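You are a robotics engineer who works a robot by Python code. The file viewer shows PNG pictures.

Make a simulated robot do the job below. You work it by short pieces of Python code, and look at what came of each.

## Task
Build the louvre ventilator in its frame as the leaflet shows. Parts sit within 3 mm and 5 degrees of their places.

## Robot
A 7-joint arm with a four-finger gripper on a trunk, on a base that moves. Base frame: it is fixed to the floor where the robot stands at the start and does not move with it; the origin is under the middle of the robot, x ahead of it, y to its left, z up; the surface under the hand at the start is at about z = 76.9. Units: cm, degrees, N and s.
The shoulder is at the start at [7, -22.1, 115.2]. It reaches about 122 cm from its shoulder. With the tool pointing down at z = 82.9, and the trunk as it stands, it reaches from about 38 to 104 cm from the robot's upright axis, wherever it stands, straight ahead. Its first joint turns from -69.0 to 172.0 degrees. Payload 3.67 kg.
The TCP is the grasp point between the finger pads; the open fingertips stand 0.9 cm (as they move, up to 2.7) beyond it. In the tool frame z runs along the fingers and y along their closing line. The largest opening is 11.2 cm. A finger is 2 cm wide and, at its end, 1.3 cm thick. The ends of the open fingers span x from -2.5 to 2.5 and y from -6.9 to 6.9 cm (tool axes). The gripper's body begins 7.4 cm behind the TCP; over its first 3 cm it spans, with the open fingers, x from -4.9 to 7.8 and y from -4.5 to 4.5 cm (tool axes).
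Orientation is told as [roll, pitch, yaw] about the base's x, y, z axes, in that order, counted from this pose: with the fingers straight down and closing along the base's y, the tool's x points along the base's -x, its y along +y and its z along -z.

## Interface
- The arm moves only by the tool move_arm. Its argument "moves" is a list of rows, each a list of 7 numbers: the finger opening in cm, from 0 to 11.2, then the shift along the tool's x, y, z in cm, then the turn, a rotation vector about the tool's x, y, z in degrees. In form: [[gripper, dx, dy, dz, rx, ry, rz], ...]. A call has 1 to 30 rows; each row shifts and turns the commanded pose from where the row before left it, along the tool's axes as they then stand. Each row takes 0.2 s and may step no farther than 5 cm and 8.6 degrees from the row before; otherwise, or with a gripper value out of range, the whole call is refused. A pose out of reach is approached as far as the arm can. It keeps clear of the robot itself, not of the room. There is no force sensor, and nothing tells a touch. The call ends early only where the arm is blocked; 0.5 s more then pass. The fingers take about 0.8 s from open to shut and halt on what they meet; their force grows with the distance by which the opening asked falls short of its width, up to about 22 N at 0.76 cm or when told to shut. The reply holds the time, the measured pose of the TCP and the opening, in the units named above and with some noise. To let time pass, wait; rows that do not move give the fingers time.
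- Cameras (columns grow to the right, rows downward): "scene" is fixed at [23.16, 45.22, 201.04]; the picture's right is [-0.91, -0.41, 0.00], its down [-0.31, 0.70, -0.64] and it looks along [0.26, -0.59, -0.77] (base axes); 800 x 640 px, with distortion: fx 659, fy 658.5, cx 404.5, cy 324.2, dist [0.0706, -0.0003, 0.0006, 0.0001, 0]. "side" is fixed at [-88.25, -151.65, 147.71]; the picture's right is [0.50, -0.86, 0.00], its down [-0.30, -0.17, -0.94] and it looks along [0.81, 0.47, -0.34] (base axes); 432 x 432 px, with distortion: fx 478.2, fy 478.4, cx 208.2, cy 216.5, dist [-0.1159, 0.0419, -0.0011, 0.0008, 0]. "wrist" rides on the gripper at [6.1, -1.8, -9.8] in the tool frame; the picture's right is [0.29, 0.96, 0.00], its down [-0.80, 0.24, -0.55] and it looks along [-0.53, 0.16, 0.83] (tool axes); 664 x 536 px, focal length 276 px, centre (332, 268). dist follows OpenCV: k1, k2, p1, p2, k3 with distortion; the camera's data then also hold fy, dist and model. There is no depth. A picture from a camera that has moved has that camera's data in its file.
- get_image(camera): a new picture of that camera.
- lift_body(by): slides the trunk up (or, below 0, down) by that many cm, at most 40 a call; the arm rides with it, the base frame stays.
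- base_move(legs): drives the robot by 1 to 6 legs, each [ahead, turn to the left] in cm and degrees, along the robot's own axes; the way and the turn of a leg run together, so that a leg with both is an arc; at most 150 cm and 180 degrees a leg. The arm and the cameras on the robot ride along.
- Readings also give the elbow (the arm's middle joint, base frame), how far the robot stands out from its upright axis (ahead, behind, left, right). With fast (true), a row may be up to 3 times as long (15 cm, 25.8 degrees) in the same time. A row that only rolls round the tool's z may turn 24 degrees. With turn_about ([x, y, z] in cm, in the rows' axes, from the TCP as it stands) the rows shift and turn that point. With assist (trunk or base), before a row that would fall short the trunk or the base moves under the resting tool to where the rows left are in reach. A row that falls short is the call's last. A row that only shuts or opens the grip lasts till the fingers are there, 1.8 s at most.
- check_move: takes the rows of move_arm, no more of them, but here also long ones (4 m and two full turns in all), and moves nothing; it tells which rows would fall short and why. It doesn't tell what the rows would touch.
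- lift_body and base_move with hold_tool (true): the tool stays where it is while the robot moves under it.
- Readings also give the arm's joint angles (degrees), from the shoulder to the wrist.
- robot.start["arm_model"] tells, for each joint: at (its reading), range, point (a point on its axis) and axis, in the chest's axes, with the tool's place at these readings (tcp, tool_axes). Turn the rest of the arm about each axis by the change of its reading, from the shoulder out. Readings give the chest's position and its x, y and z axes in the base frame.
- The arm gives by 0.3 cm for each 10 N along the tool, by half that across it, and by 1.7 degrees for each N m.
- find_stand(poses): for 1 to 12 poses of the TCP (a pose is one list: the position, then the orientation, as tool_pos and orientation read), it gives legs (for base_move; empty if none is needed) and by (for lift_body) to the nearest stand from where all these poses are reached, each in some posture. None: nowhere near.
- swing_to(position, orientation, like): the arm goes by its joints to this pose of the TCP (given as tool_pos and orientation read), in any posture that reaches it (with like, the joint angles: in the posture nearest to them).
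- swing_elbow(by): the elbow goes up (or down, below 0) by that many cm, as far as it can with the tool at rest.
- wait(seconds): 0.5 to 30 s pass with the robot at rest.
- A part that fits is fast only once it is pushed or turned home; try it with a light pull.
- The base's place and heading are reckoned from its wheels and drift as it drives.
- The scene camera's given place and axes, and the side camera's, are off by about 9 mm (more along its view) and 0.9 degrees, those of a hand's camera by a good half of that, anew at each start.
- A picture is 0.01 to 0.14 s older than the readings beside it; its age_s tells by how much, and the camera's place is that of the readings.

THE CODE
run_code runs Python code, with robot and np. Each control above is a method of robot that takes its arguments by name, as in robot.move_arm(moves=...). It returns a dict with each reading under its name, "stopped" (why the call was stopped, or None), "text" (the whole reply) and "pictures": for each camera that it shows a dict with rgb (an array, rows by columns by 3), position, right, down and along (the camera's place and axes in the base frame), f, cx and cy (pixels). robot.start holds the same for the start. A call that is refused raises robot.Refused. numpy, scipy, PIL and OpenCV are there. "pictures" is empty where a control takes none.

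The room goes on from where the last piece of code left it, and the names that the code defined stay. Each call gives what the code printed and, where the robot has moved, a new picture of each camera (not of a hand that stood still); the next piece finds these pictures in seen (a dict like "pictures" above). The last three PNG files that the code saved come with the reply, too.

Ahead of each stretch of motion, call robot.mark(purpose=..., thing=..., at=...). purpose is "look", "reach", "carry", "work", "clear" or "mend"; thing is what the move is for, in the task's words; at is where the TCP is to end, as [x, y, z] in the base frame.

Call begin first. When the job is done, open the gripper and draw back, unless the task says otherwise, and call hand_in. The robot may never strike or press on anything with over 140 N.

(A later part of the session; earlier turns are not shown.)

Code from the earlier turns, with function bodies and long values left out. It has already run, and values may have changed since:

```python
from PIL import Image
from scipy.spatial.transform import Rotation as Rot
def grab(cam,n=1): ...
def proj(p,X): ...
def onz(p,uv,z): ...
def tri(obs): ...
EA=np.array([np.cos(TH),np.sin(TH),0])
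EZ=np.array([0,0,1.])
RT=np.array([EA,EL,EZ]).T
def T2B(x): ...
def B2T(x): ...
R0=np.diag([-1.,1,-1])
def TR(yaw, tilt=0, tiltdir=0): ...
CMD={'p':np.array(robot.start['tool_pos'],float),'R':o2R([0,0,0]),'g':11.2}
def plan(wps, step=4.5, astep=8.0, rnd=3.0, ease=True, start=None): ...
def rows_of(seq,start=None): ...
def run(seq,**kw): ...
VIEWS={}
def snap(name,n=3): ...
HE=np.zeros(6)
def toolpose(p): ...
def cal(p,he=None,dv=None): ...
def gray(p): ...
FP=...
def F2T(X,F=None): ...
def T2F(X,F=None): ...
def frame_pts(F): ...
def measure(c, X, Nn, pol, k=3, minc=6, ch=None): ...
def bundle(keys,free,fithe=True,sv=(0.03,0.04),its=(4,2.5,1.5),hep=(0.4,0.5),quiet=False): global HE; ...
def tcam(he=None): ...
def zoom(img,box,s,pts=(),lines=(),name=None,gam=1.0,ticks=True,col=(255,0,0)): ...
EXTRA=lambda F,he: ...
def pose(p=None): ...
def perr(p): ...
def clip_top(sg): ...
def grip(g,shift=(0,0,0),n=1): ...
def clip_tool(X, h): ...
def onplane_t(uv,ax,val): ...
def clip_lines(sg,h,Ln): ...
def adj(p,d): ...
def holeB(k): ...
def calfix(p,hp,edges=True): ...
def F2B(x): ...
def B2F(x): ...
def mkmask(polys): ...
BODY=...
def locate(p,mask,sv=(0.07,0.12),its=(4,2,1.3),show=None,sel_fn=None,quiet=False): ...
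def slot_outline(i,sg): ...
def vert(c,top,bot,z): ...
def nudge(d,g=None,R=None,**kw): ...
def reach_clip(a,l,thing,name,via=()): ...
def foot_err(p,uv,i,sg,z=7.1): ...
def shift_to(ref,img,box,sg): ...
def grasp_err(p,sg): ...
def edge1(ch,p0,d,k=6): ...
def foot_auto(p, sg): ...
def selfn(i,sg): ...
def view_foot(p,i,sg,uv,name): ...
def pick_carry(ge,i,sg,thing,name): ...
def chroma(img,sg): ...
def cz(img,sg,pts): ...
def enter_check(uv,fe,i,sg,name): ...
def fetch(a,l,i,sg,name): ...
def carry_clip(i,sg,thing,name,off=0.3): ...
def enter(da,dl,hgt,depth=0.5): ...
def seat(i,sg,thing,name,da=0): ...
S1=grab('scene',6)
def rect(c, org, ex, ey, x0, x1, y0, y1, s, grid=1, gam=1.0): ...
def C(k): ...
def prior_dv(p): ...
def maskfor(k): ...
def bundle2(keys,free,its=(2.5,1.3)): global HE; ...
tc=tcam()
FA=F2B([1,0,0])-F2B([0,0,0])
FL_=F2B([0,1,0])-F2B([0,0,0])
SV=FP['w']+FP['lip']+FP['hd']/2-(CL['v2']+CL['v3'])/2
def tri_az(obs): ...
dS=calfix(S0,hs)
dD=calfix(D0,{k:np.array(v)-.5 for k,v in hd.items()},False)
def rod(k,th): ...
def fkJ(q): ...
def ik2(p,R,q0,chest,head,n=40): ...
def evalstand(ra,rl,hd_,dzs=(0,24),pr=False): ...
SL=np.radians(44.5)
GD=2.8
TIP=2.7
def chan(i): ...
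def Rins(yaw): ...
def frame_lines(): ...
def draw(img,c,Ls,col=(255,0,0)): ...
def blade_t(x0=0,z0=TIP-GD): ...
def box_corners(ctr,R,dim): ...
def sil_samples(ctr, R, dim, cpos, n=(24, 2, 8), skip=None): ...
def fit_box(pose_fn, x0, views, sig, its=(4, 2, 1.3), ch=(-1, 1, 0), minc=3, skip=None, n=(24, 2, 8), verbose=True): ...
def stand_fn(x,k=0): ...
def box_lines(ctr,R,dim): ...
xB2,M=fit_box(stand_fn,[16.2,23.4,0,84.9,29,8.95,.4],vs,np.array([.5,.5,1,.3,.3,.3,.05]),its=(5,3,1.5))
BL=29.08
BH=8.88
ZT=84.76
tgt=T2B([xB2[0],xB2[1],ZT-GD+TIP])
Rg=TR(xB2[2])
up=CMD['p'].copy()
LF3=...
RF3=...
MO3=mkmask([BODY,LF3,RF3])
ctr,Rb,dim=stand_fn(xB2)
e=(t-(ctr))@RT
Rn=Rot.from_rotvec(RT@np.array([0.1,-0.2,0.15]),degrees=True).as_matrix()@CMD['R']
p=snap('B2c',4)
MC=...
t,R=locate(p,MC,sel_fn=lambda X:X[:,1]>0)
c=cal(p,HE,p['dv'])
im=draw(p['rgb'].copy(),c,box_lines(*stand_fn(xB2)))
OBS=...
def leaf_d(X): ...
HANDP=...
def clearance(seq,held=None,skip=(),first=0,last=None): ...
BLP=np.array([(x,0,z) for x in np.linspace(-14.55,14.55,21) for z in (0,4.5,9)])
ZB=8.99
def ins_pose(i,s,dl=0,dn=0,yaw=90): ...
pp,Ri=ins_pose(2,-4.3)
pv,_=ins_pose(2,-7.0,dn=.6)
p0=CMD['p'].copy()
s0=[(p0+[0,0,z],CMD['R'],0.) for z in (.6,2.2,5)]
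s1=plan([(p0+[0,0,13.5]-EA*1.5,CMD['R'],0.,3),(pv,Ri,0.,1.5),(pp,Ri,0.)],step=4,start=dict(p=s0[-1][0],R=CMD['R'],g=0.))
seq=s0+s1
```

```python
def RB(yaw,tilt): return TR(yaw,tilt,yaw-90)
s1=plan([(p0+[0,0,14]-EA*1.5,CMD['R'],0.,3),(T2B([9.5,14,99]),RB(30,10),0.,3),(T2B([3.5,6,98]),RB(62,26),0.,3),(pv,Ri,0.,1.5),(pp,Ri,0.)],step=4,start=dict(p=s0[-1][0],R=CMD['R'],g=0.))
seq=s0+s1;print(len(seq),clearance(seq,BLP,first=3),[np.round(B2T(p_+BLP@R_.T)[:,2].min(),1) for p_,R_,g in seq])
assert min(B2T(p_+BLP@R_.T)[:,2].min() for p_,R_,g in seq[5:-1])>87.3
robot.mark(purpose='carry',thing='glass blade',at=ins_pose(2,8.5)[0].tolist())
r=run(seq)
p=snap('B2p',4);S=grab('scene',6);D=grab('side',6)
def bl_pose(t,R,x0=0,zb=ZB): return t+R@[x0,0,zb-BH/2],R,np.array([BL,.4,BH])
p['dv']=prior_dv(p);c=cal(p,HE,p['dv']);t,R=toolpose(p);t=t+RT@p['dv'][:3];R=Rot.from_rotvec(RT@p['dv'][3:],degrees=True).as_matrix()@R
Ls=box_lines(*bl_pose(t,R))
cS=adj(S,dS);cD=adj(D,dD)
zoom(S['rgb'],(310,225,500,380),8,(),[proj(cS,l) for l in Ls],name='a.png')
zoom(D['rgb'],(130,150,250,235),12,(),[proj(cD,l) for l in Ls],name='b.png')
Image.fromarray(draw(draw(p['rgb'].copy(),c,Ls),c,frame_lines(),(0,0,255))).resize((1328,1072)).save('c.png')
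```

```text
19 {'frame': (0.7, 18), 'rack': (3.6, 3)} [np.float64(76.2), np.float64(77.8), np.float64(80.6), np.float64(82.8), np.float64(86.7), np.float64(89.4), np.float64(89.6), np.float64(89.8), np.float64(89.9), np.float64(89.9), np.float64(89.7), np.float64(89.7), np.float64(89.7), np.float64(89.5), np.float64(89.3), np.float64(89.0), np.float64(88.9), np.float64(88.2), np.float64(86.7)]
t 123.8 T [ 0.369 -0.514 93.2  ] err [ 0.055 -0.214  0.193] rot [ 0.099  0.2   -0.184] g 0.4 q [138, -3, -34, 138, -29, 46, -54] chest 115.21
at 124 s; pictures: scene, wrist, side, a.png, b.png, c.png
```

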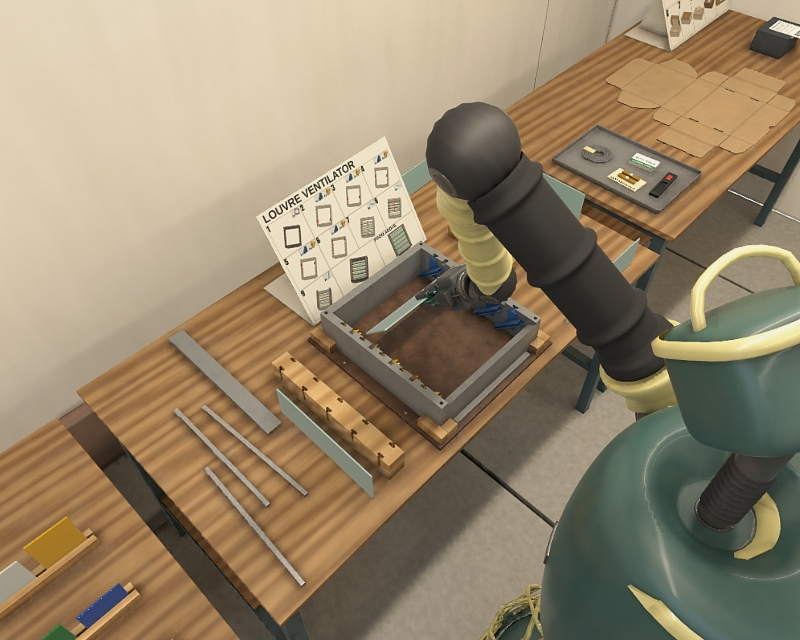

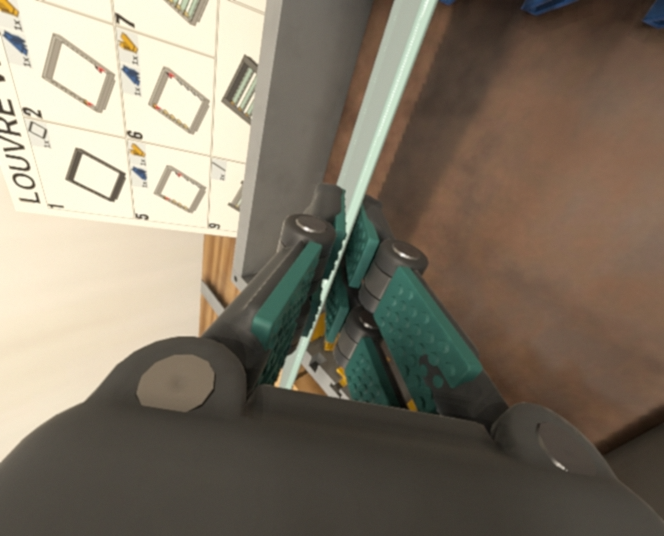

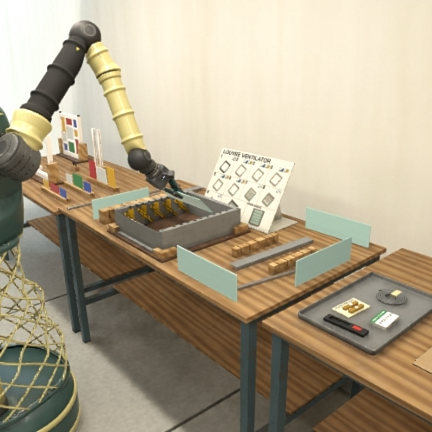

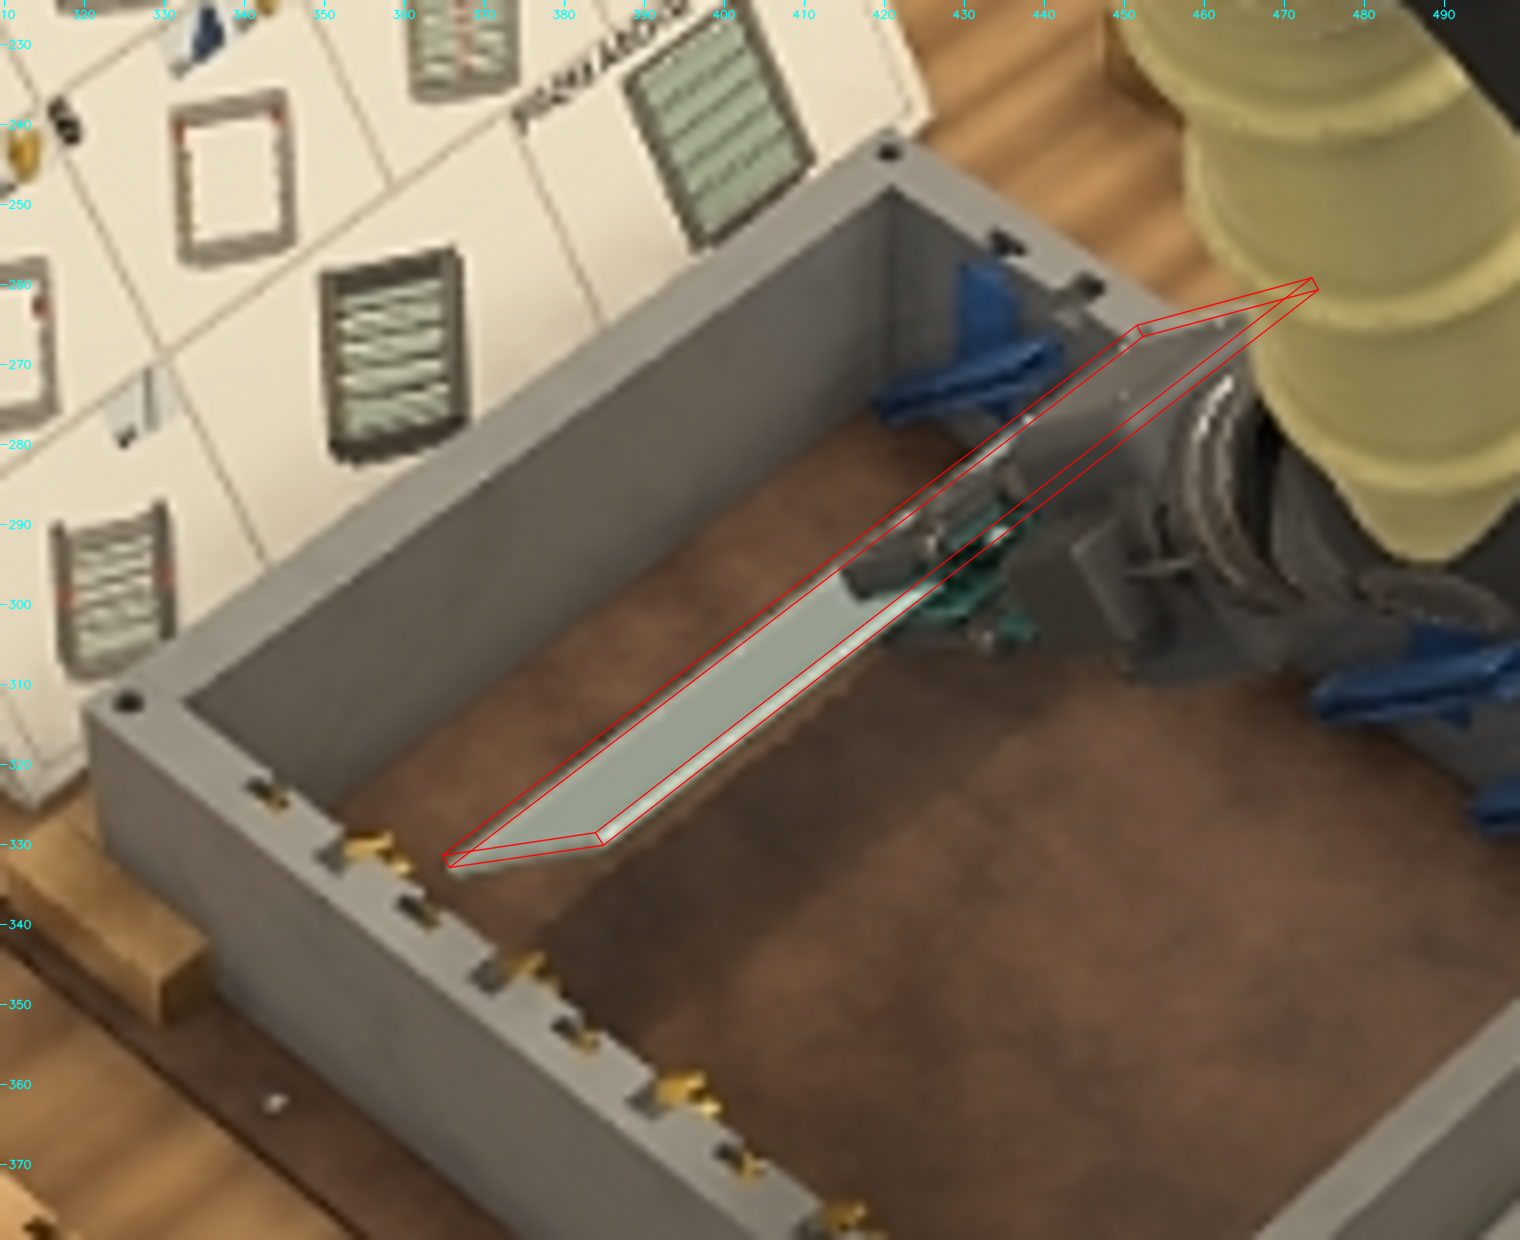

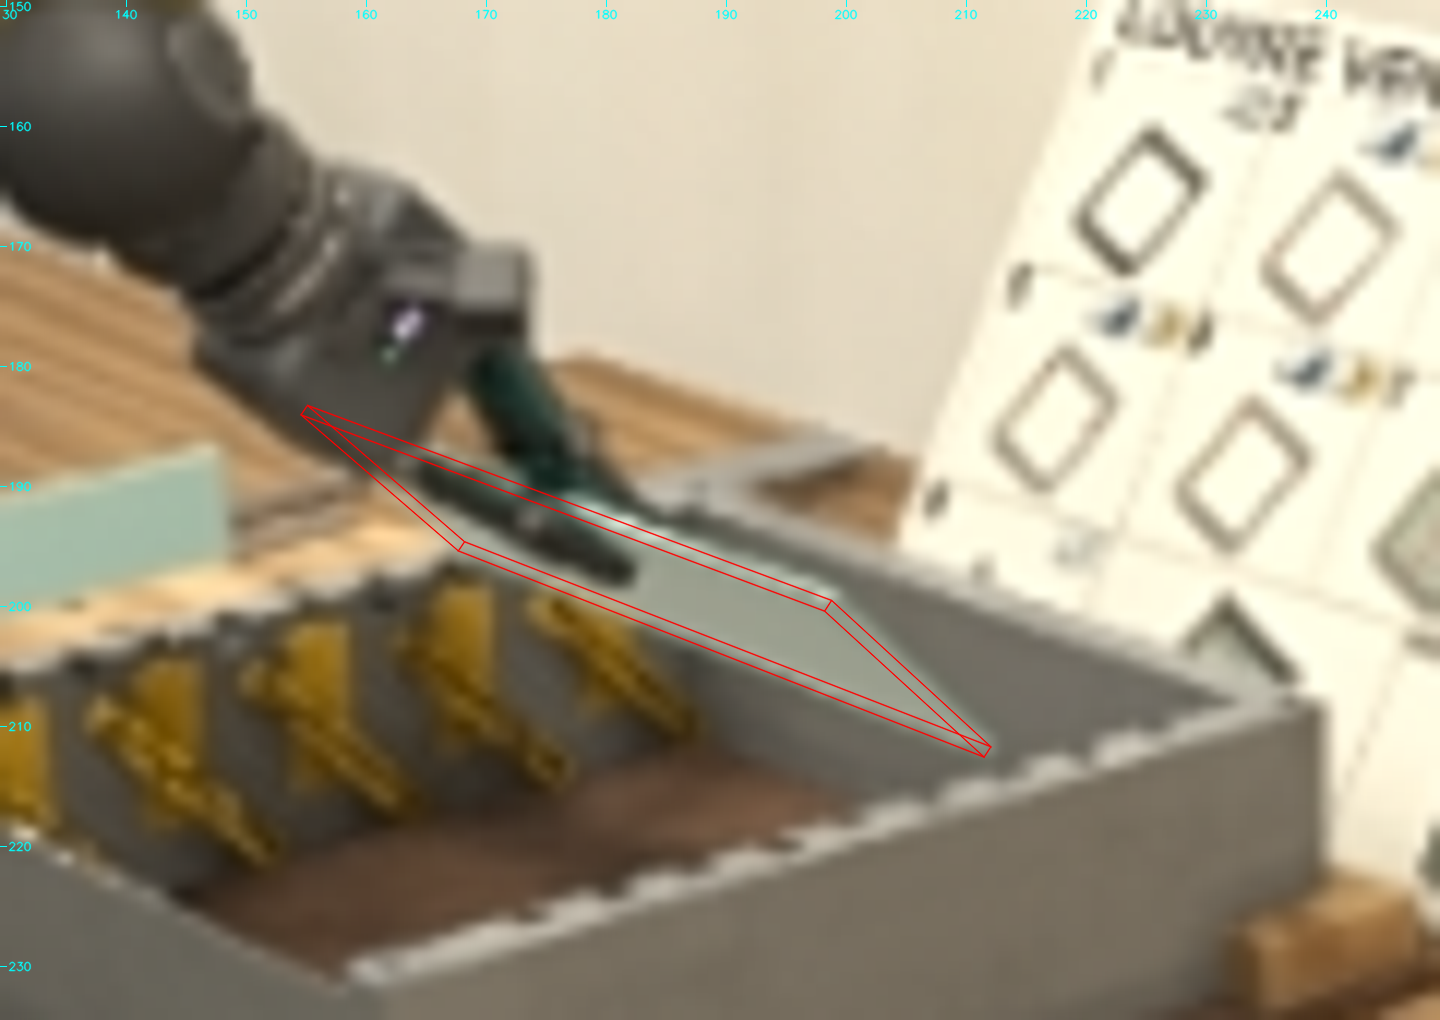

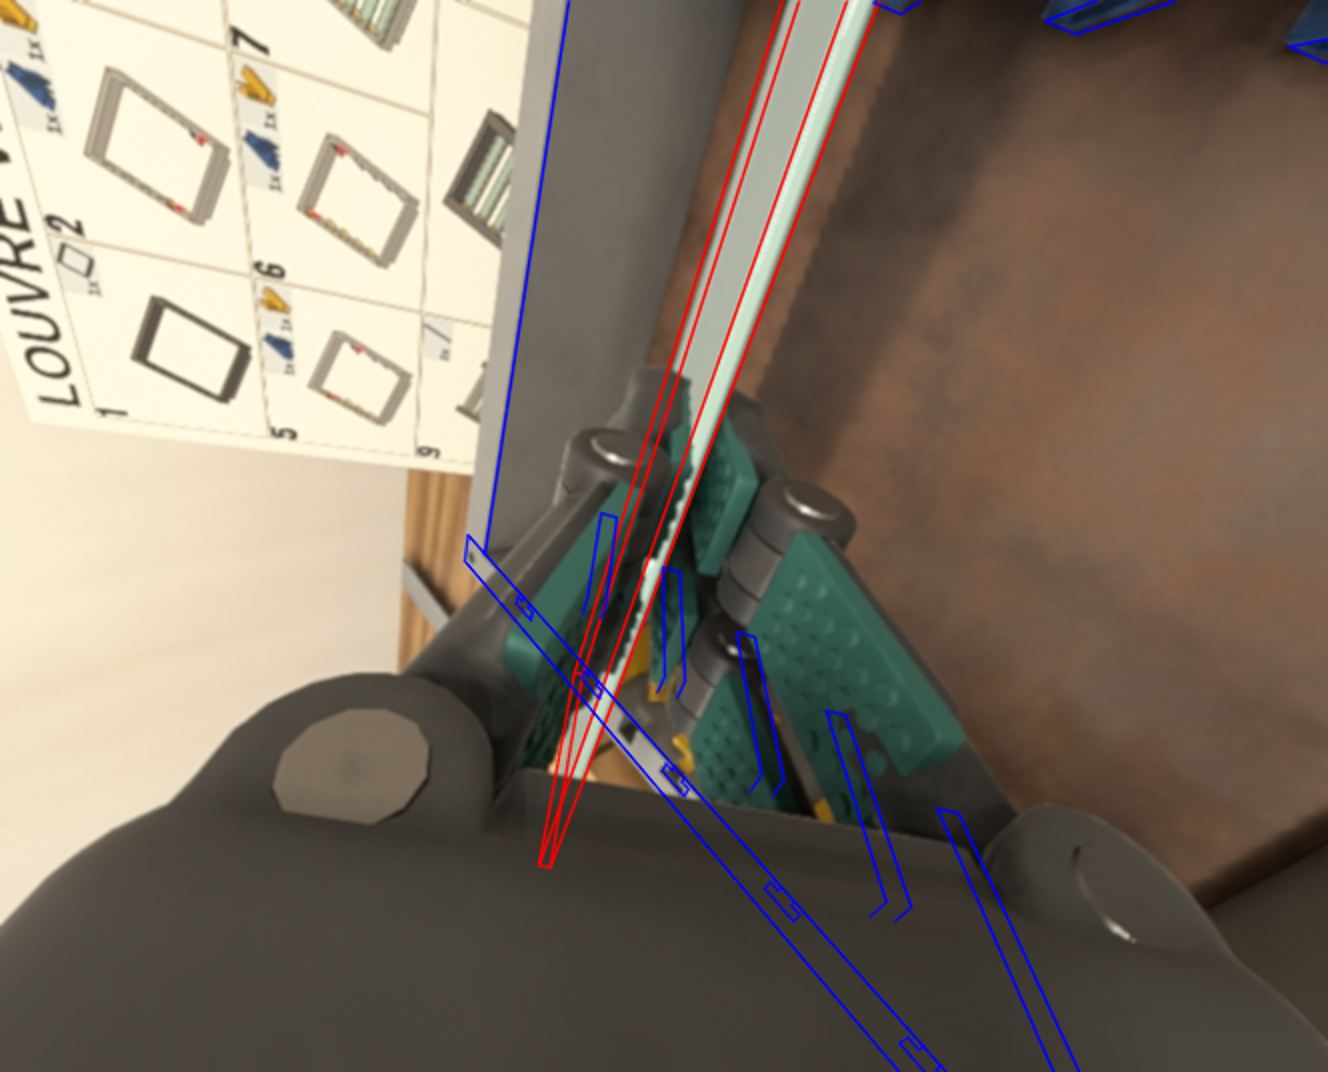

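```python
ims=[zoom(VIEWS['b3h']['rgb'],(360,120,405,165),12,gam=.8),zoom(VIEWS['b4e']['rgb'],(388,0,433,45),12,gam=.8),zoom(VIEWS['b4h']['rgb'],(405,0,450,45),12,gam=.8)]
ims2=[zoom(VIEWS['y3h']['rgb'],(318,105,363,150),12,gam=1.3),zoom(VIEWS['y4e']['rgb'],(358,0,403,45),12,gam=1.3),zoom(VIEWS['y5b']['rgb'],(0,130,135,265),4,gam=1.)]
Image.fromarray(np.vstack([np.hstack(ims),np.hstack(ims2)])).save('a.png')
a=rect(C('b5e'),F2B([2*FP['pitch'],SV-1.9,0]),FA,EZ,-4,5,-10,-1,85,1)
b=rect(C('b3e'),F2B([0,SV-1.9,0]),FA,EZ,-4,5,-10,-1,85,1)
Image.fromarray(np.hstack([a,b])).save('b.png')
a=rect(adj(S1,dS),F2B([0,-SV+1.9,0]),FA,EZ,-4,5,-10,-1,85,1)
b=rect(C('y1e'),F2B([0,SV-1.9,0]),FA,EZ,-4,5,-10,-1,85,1)
zoom(VIEWS['B2p']['rgb'],(420,0,664,40),6,name='c.png',gam=.6)
```

```text
at 124 s; pictures: a.png, b.png, c.png
```

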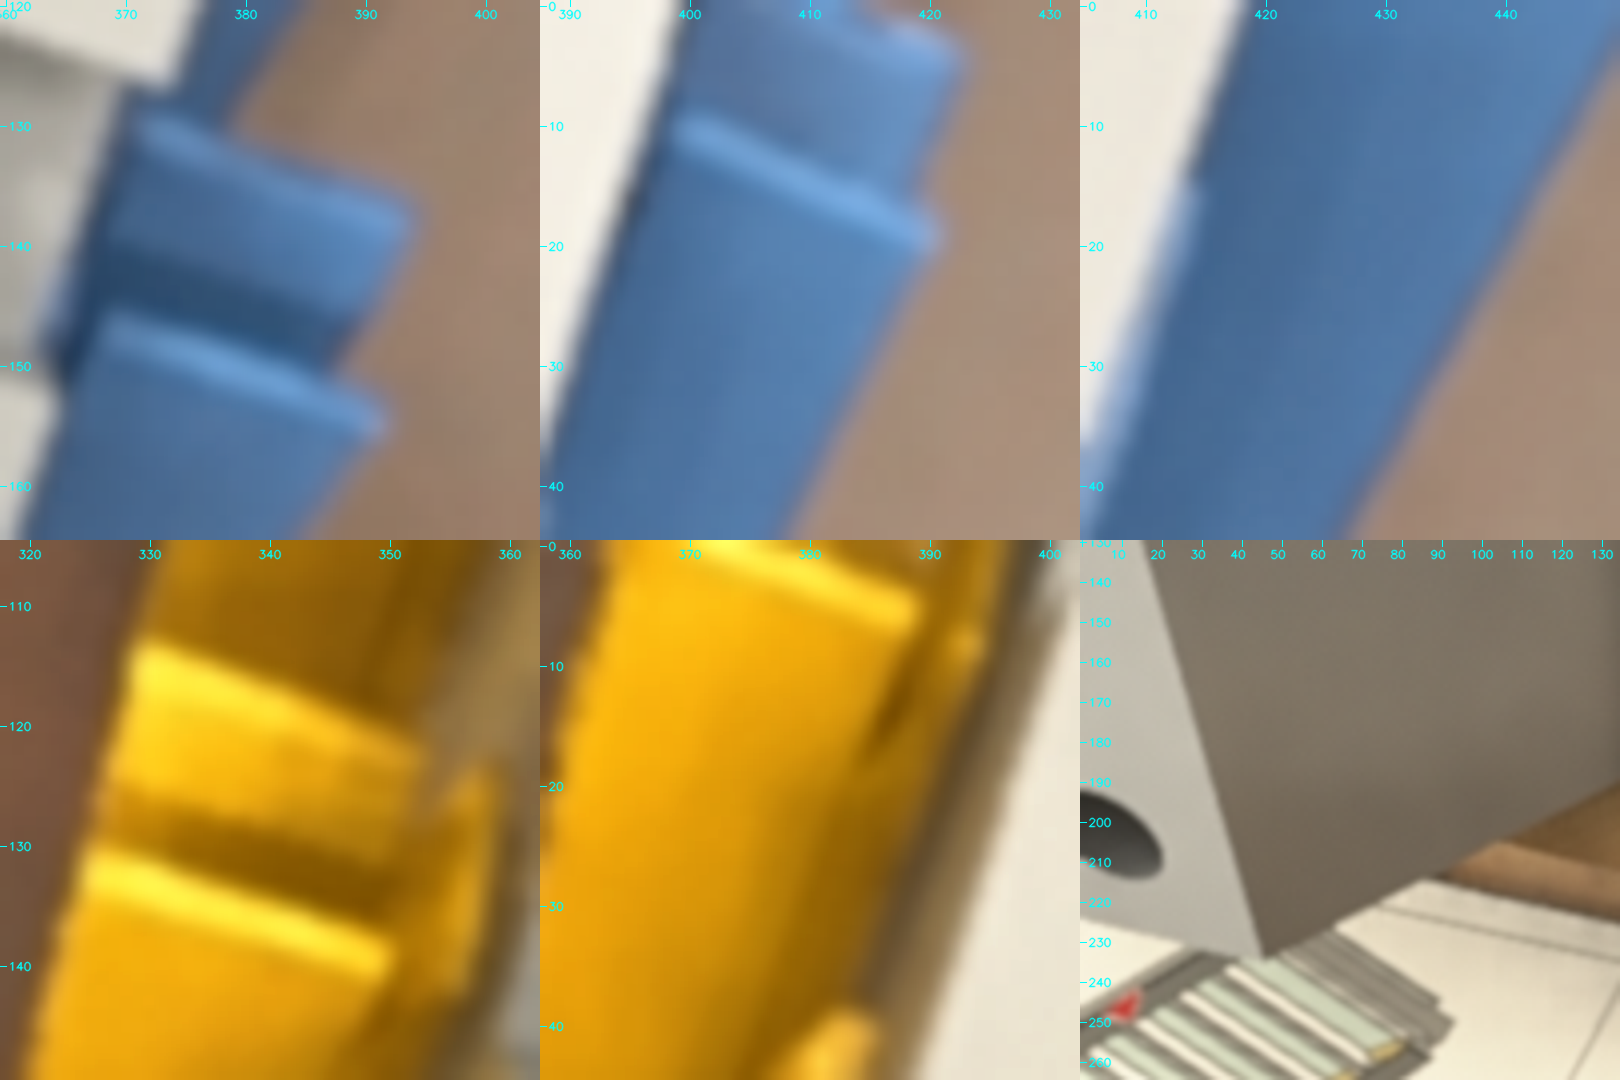

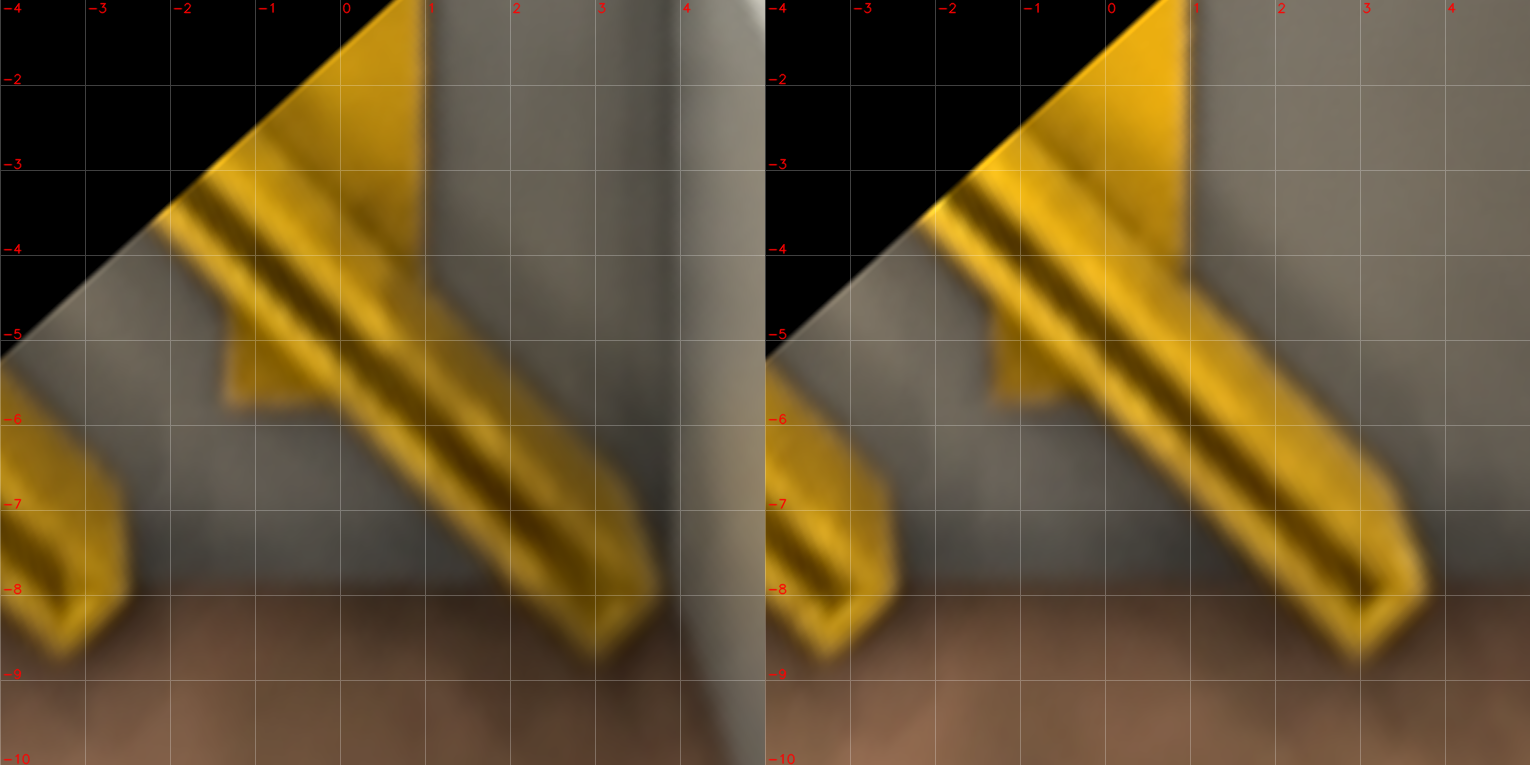

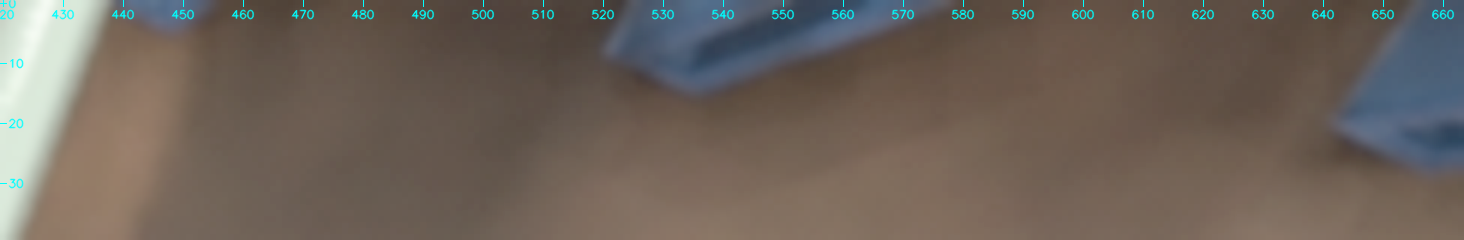

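```python
print('blue upper',tri_az([(C('b3h'),(380,150.5)),(C('b4e'),(410,14.3))]),'lower',tri_az([(C('b3h'),(382,134)),(C('b4e'),(418,2.8))]))
print('yellow upper',tri_az([(C('y3h'),(337,135.5)),(C('y4e'),(382,3.2))]))
for k,uv in (('b3h',(391.5,154.8)),('b3h',(394,138)),('y3h',(324.5,131.5)),('y3h',(328.7,114.5))):
    for z in (-1.7,-1.9): print(k,B2F(onz(C(k),uv,FP['z0']+z))[0],end=' ')
    print()
print('blue upper free',tri([(C('b3h'),(391.5,154.8)),(C('b4e'),(420.7,18.7))]),B2F(tri([(C('b3h'),(391.5,154.8)),(C('b4e'),(420.7,18.7))])[0]))
p=VIEWS['B2p']
def inhand_fn(x,k=0):
    R=Rot.from_euler('xz',x[1:3],degrees=True).as_matrix();return np.array([0,x[0],ZB-BH])+R@[0,0,BH/2],R,np.array([BL,x[3],BH])
def inhand(p):
    c=dict(tc);c['rgb']=p['rgb'];m=MC.copy();m[178:,:]=True
    x,M=fit_box(inhand_fn,[0,0,0,.4],[(c,m,1)],np.array([.2,2,1,.01]),its=(4,2),ch=(0,.5,.5),n=(120,2,8));return x
print(inhand(VIEWS['B2c']));xh=inhand(p)
```

```text
blue upper (array([-2.642, -1.727]), array([0., 0.])) lower (array([-3.311, -2.338]), array([-0., -0.]))
yellow upper (array([-2.603, -1.725]), array([-0.,  0.]))
b3h [ -2.626 -13.385  -1.7  ] b3h [ -2.601 -13.335  -1.9  ] 
b3h [ -3.364 -13.577  -1.7  ] b3h [ -3.35 -13.53  -1.9 ] 
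y3h [-2.6   13.313 -1.7  ] y3h [-2.575 13.316 -1.9  ] 
y3h [-3.329 13.303 -1.7  ] y3h [-3.314 13.306 -1.9  ] 
blue upper free (array([ 52.135, -60.03 ,  84.245]), [array([-0.1, -0. ]), array([0.1, 0. ])]) [ -2.632 -13.403  -1.647]
fit [0.037 0.785 0.144 0.4  ] sd [0.01  0.072 0.069 0.01 ] [(59, 0.05)]
[0.037 0.785 0.144 0.4  ]
fit [-0.073 -1.398  0.013  0.4  ] sd [0.01  0.072 0.07  0.01 ] [(59, 0.04)]
at 124 s; pictures: none, as the robot has not moved
```

```python
SL=np.radians(45)
def chan(i): return np.array([i*FP['pitch']-2.97,0,-2.05]),np.array([np.cos(SL),0,-np.sin(SL)])
RF=np.array([FA,FL_,EZ]).T
def truepose(p):
    t,R=toolpose(p);return t+RT@p['dv'][:3],Rot.from_rotvec(RT@p['dv'][3:],degrees=True).as_matrix()@R
def blade_state(p,xh,x0,i,zb=ZB):
    t,R=truepose(p);Rh=Rot.from_euler('xz',[xh[1]-0.3,xh[2]],degrees=True).as_matrix()
    b=np.array([x0,xh[0]-.02,zb-BH])+Rh@[0,0,BH]
    m,d=chan(i);n=np.array([np.sin(SL),0,np.cos(SL)])
    for e in (-1,1):
        X=B2F(t+R@(b+Rh@[e*BL/2,0,0]))-m;print('  corner s %.2f n %.2f l %.2f'%(X@d,X@n,X[1]),end='')
    dr=Rot.from_matrix(Rins(90)@(R@Rh).T).as_rotvec(degrees=True);print('  rot needed',dr@RF)
    return t,R,b,dr
def aim(st,i,s,dn=0,dl=0,k=1.0):
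    # commanded pose that puts the blade's lower edge at s along the channel line
    t,R,b,dr=st[:4];c0=st[4];m,d=chan(i);n=np.array([np.sin(SL),0,np.cos(SL)])
    Q=Rot.from_rotvec(dr*k,degrees=True).as_matrix();Rn=Q@R;tn=F2B(m+d*s+n*dn+[0,dl,0])-Rn@b
    return c0['p']+(tn-t),Q@c0['R']
st=blade_state(p,xh,0.03,2)+(dict(CMD),)
seq=[aim(st,2,s,k=k)+(0.,) for s,k in ((-3.6,.6),(-2.4,1),(-1.2,1),(-.6,1))]
r=run(seq)
p=snap('B2q',4);p['dv']=prior_dv(p);xh=inhand(p);st=blade_state(p,xh,0.03,2)+(dict(CMD),)
def show_blade(p,st,xh):
    t,R,b=st[:3];Rh=Rot.from_euler('xz',[xh[1]-0.3,xh[2]],degrees=True).as_matrix()
    Ls=box_lines(t+R@(b-Rh@[0,0,BH/2]),R@Rh,np.array([BL,.4,BH]))
    S=grab('scene',6);cS=adj(S,dS);u=proj(cS,np.vstack(Ls));lo=u.min(0)-22;hi=u.max(0)+15
    zoom(S['rgb'],(*lo,*hi),10,(),[proj(cS,l) for l in Ls],name='a.png')
    c=cal(p,HE,p['dv']);Image.fromarray(draw(np.array(Image.fromarray(p['rgb']).resize((1660,1340),Image.BICUBIC)),dict(c,f=c['f']*2.5,cx=(c['cx']+.5)*2.5-.5,cy=(c['cy']+.5)*2.5-.5),frame_lines(),(255,0,0))[:1050]).save('c.png')
    return S
def frame_lines():
    L=[]
    for sg in (1,-1):
        L.append([(-18.85,sg*FP['w'],0),(18.85,sg*FP['w'],0),(18.85,sg*(FP['w']+FP['jw']),0),(-18.85,sg*(FP['w']+FP['jw']),0),(-18.85,sg*FP['w'],0)])
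        for i in range(-2,3):
            L.append(slot_outline(i,sg)[1:-1]);a=i*FP['pitch']
            for (x,z) in ((-2.62,-1.72),(-3.32,-2.38)): L.append([(a+x,sg*13.35,z),(a+x,sg*14.6,z)])
            L.append([(a-2.58,sg*13.35,-1.68),(a+3.76,sg*13.35,-8.0),(a+2.98,sg*13.35,-8.78),(a-3.36,sg*13.35,-2.42)])
    L.append([(16.85,15,0),(16.85,-15,0)]);L.append([(-18.85,15,-.85),(-18.85,-15,-.85)])
    return [F2B(np.array(l,float)) for l in L]
S=show_blade(p,st,xh)
```

```text
corner s -4.31 n -0.16 l 14.32  corner s -4.33 n -0.26 l -14.76  rot needed [-0.116 -1.376  0.158]
t 124.8 T [ 2.915 -0.168 90.52 ] err [-0.024 -0.094  0.149] rot [ 0.117  0.277 -0.241] g 0.4 q [133, -3, -33, 134, -26, 48, -55] chest 115.2 
fit [-0.076 -1.383  0.024  0.4  ] sd [0.01  0.072 0.07  0.01 ] [(59, 0.05)]
  corner s -0.55 n -0.12 l 14.62  corner s -0.60 n -0.14 l -14.46  rot needed [ 0.044 -0.027  0.088]
at 125 s; pictures: scene, wrist, side, a.png, c.png
```

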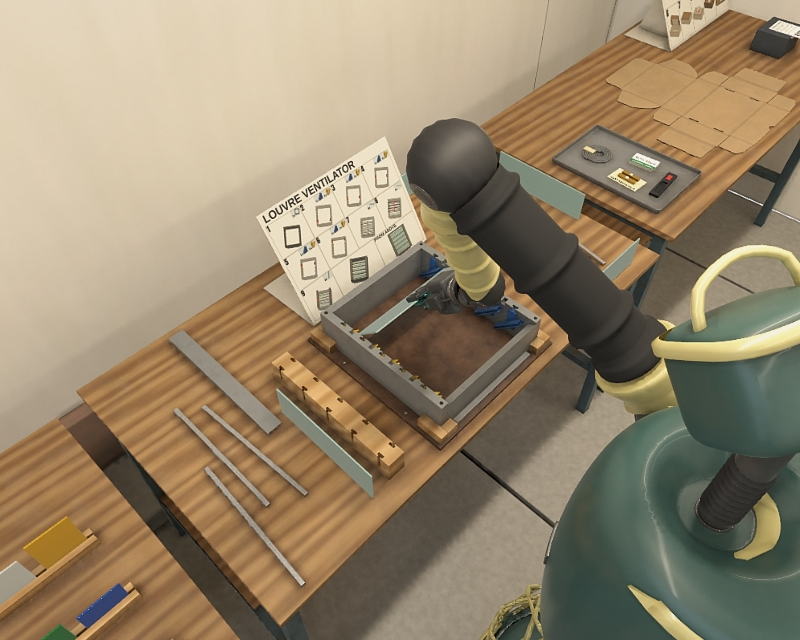

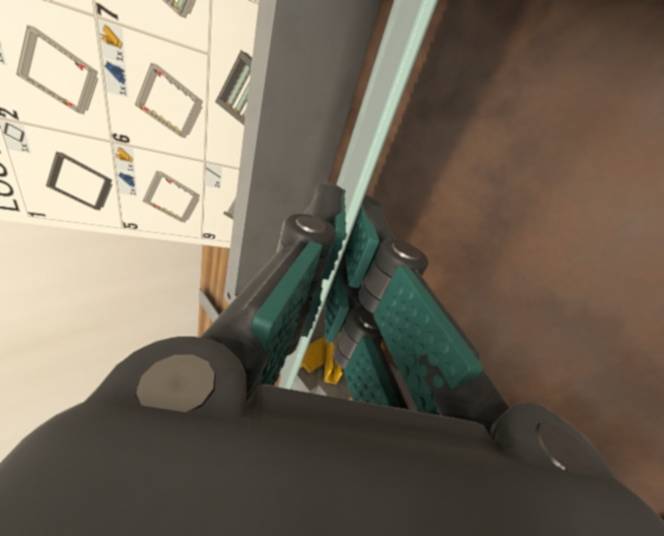

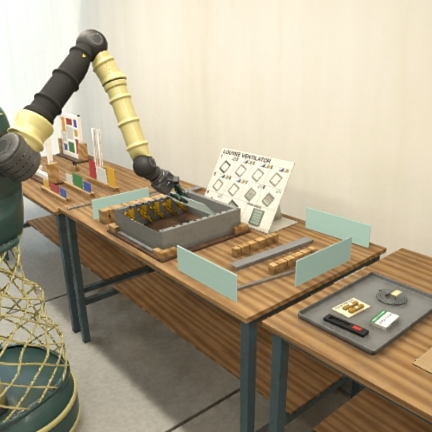

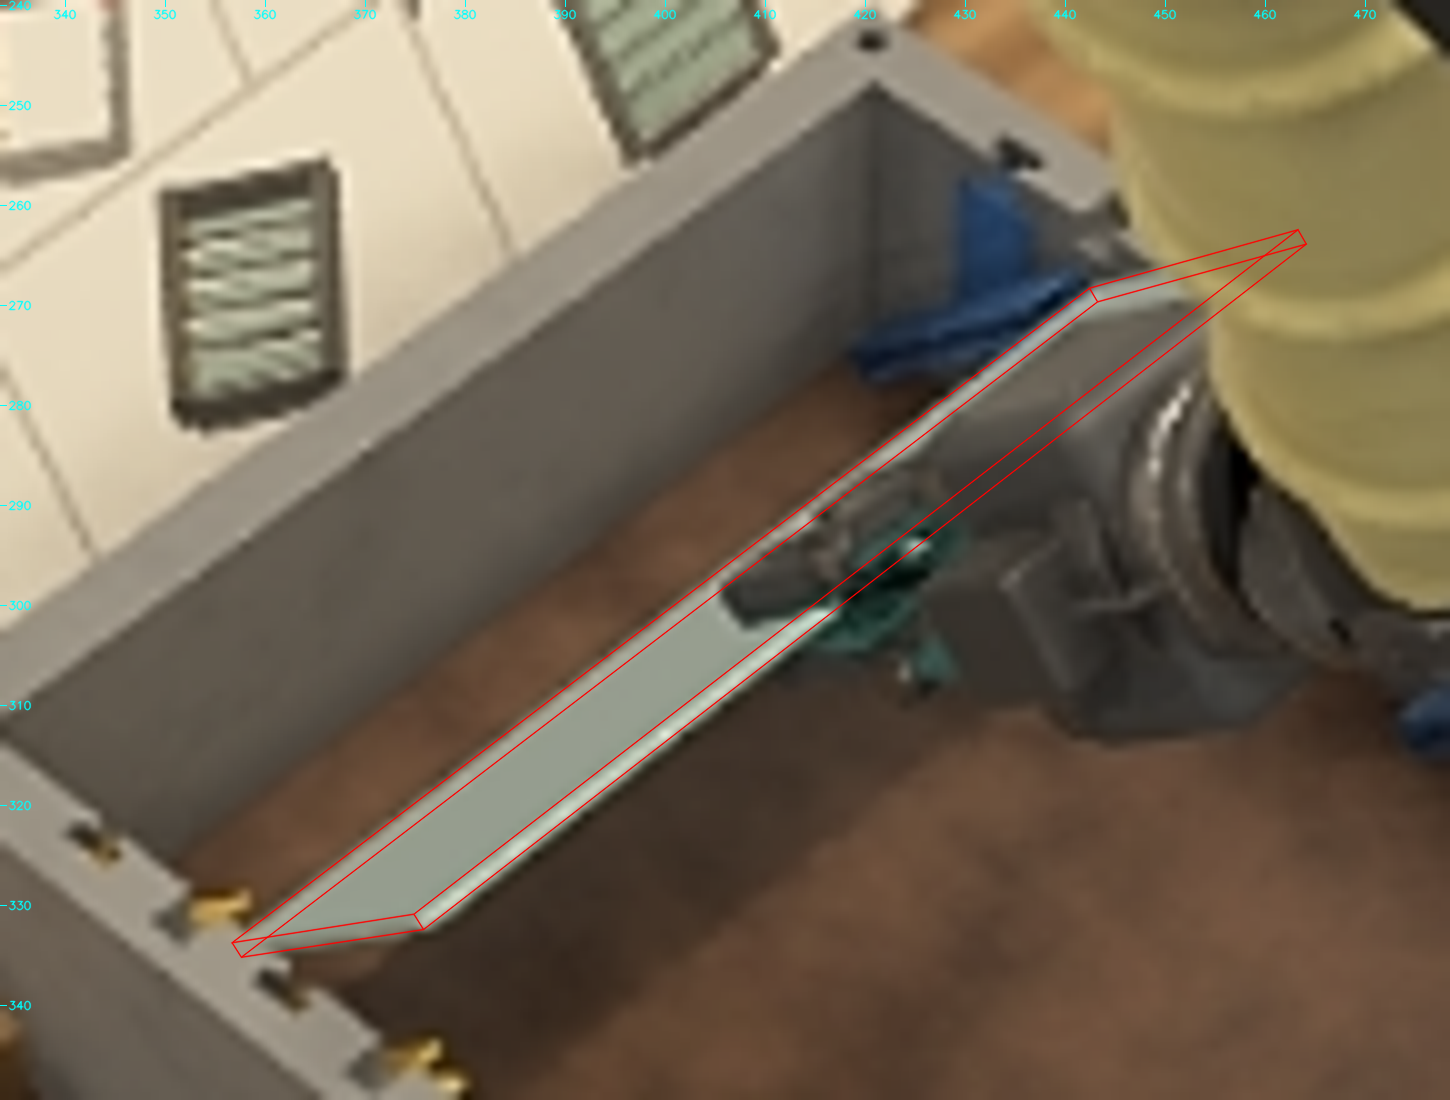

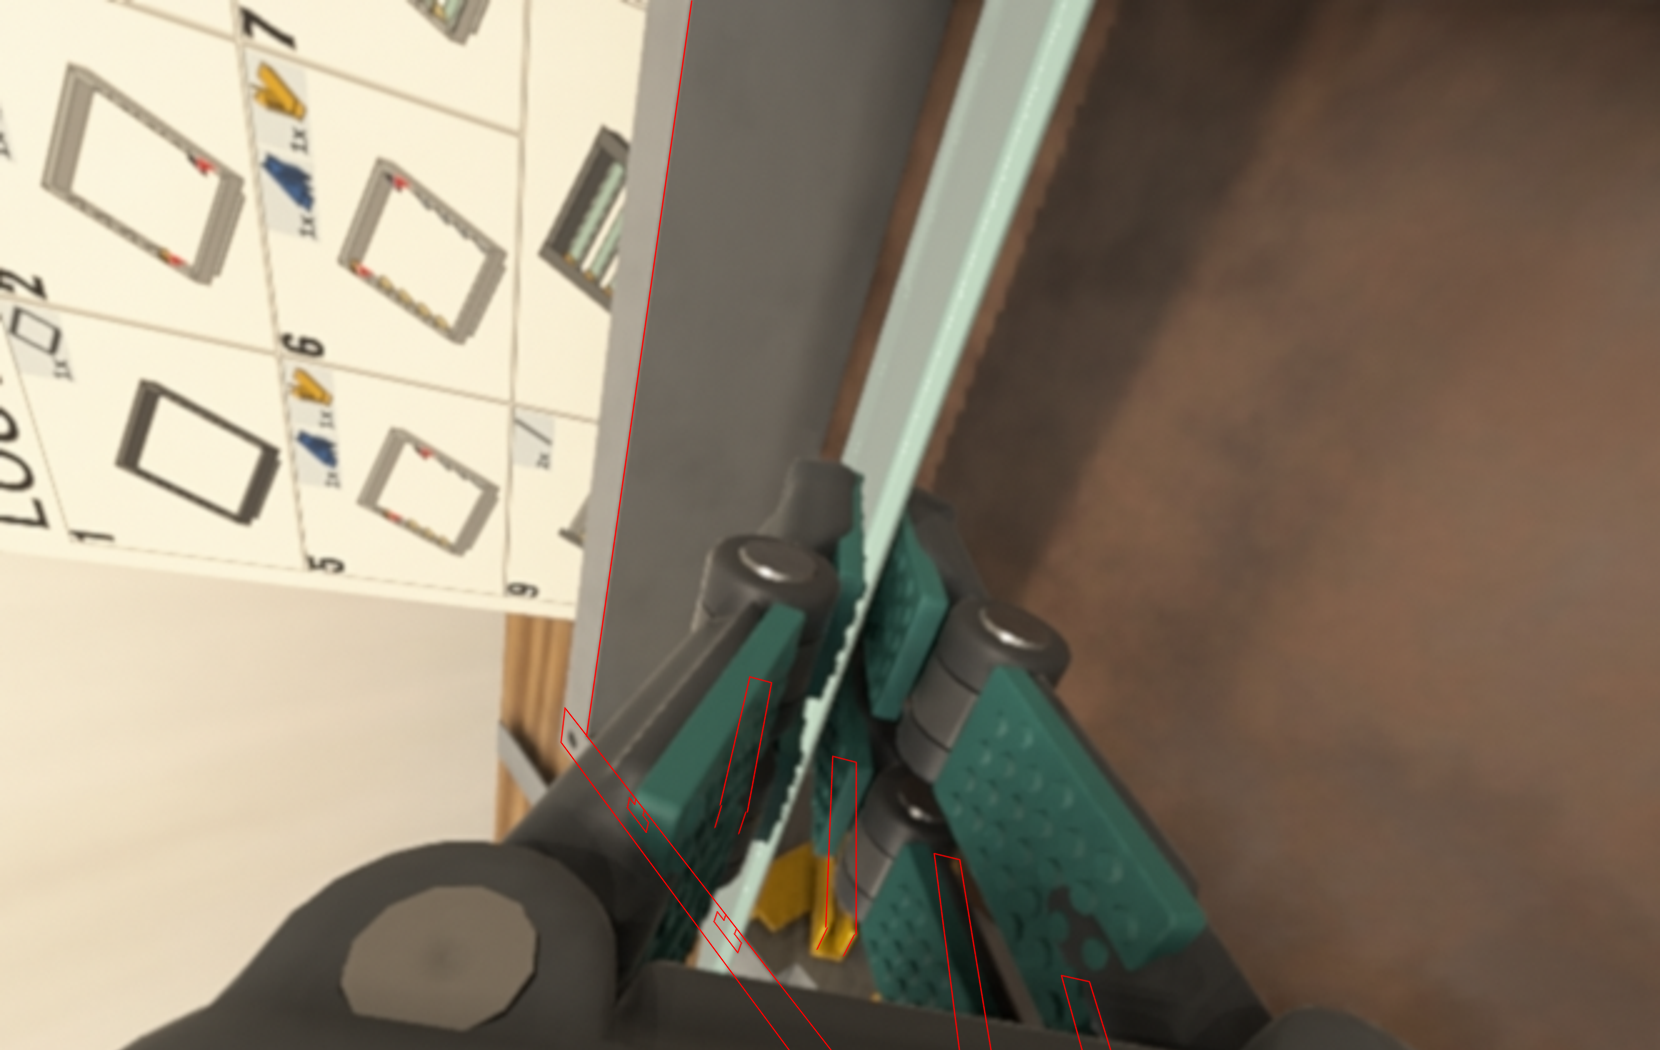

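```python
def blade_look(name,i,x0,zb=ZB):
    p=snap(name,3);p['dv']=prior_dv(p);xh=inhand(p);st=blade_state(p,xh,x0,i,zb)+(dict(CMD),);return p,xh,st
r=run([aim(st,2,s,dl=0.02)+(0.,) for s in (-.4,.1,.7,1.3,1.9)])
p,xh,st2=blade_look('B2r',2,0.03);S=show_blade(p,st2,xh)
```

```text
t 126.4 T [ 4.671 -0.165 88.98 ] err [-0.111 -0.028  0.272] rot [ 0.073  0.104 -0.328] g 0.4 q [131, -2, -33, 131, -25, 48, -54] chest 115.2 
fit [-0.063 -1.291  0.017  0.4  ] sd [0.01  0.072 0.07  0.01 ] [(59, 0.06)]
  corner s 1.78 n 0.11 l 14.55  corner s 1.76 n 0.08 l -14.53  rot needed [-0.008  0.123  0.077]
at 126 s; pictures: scene, wrist, side, a.png, c.png
```

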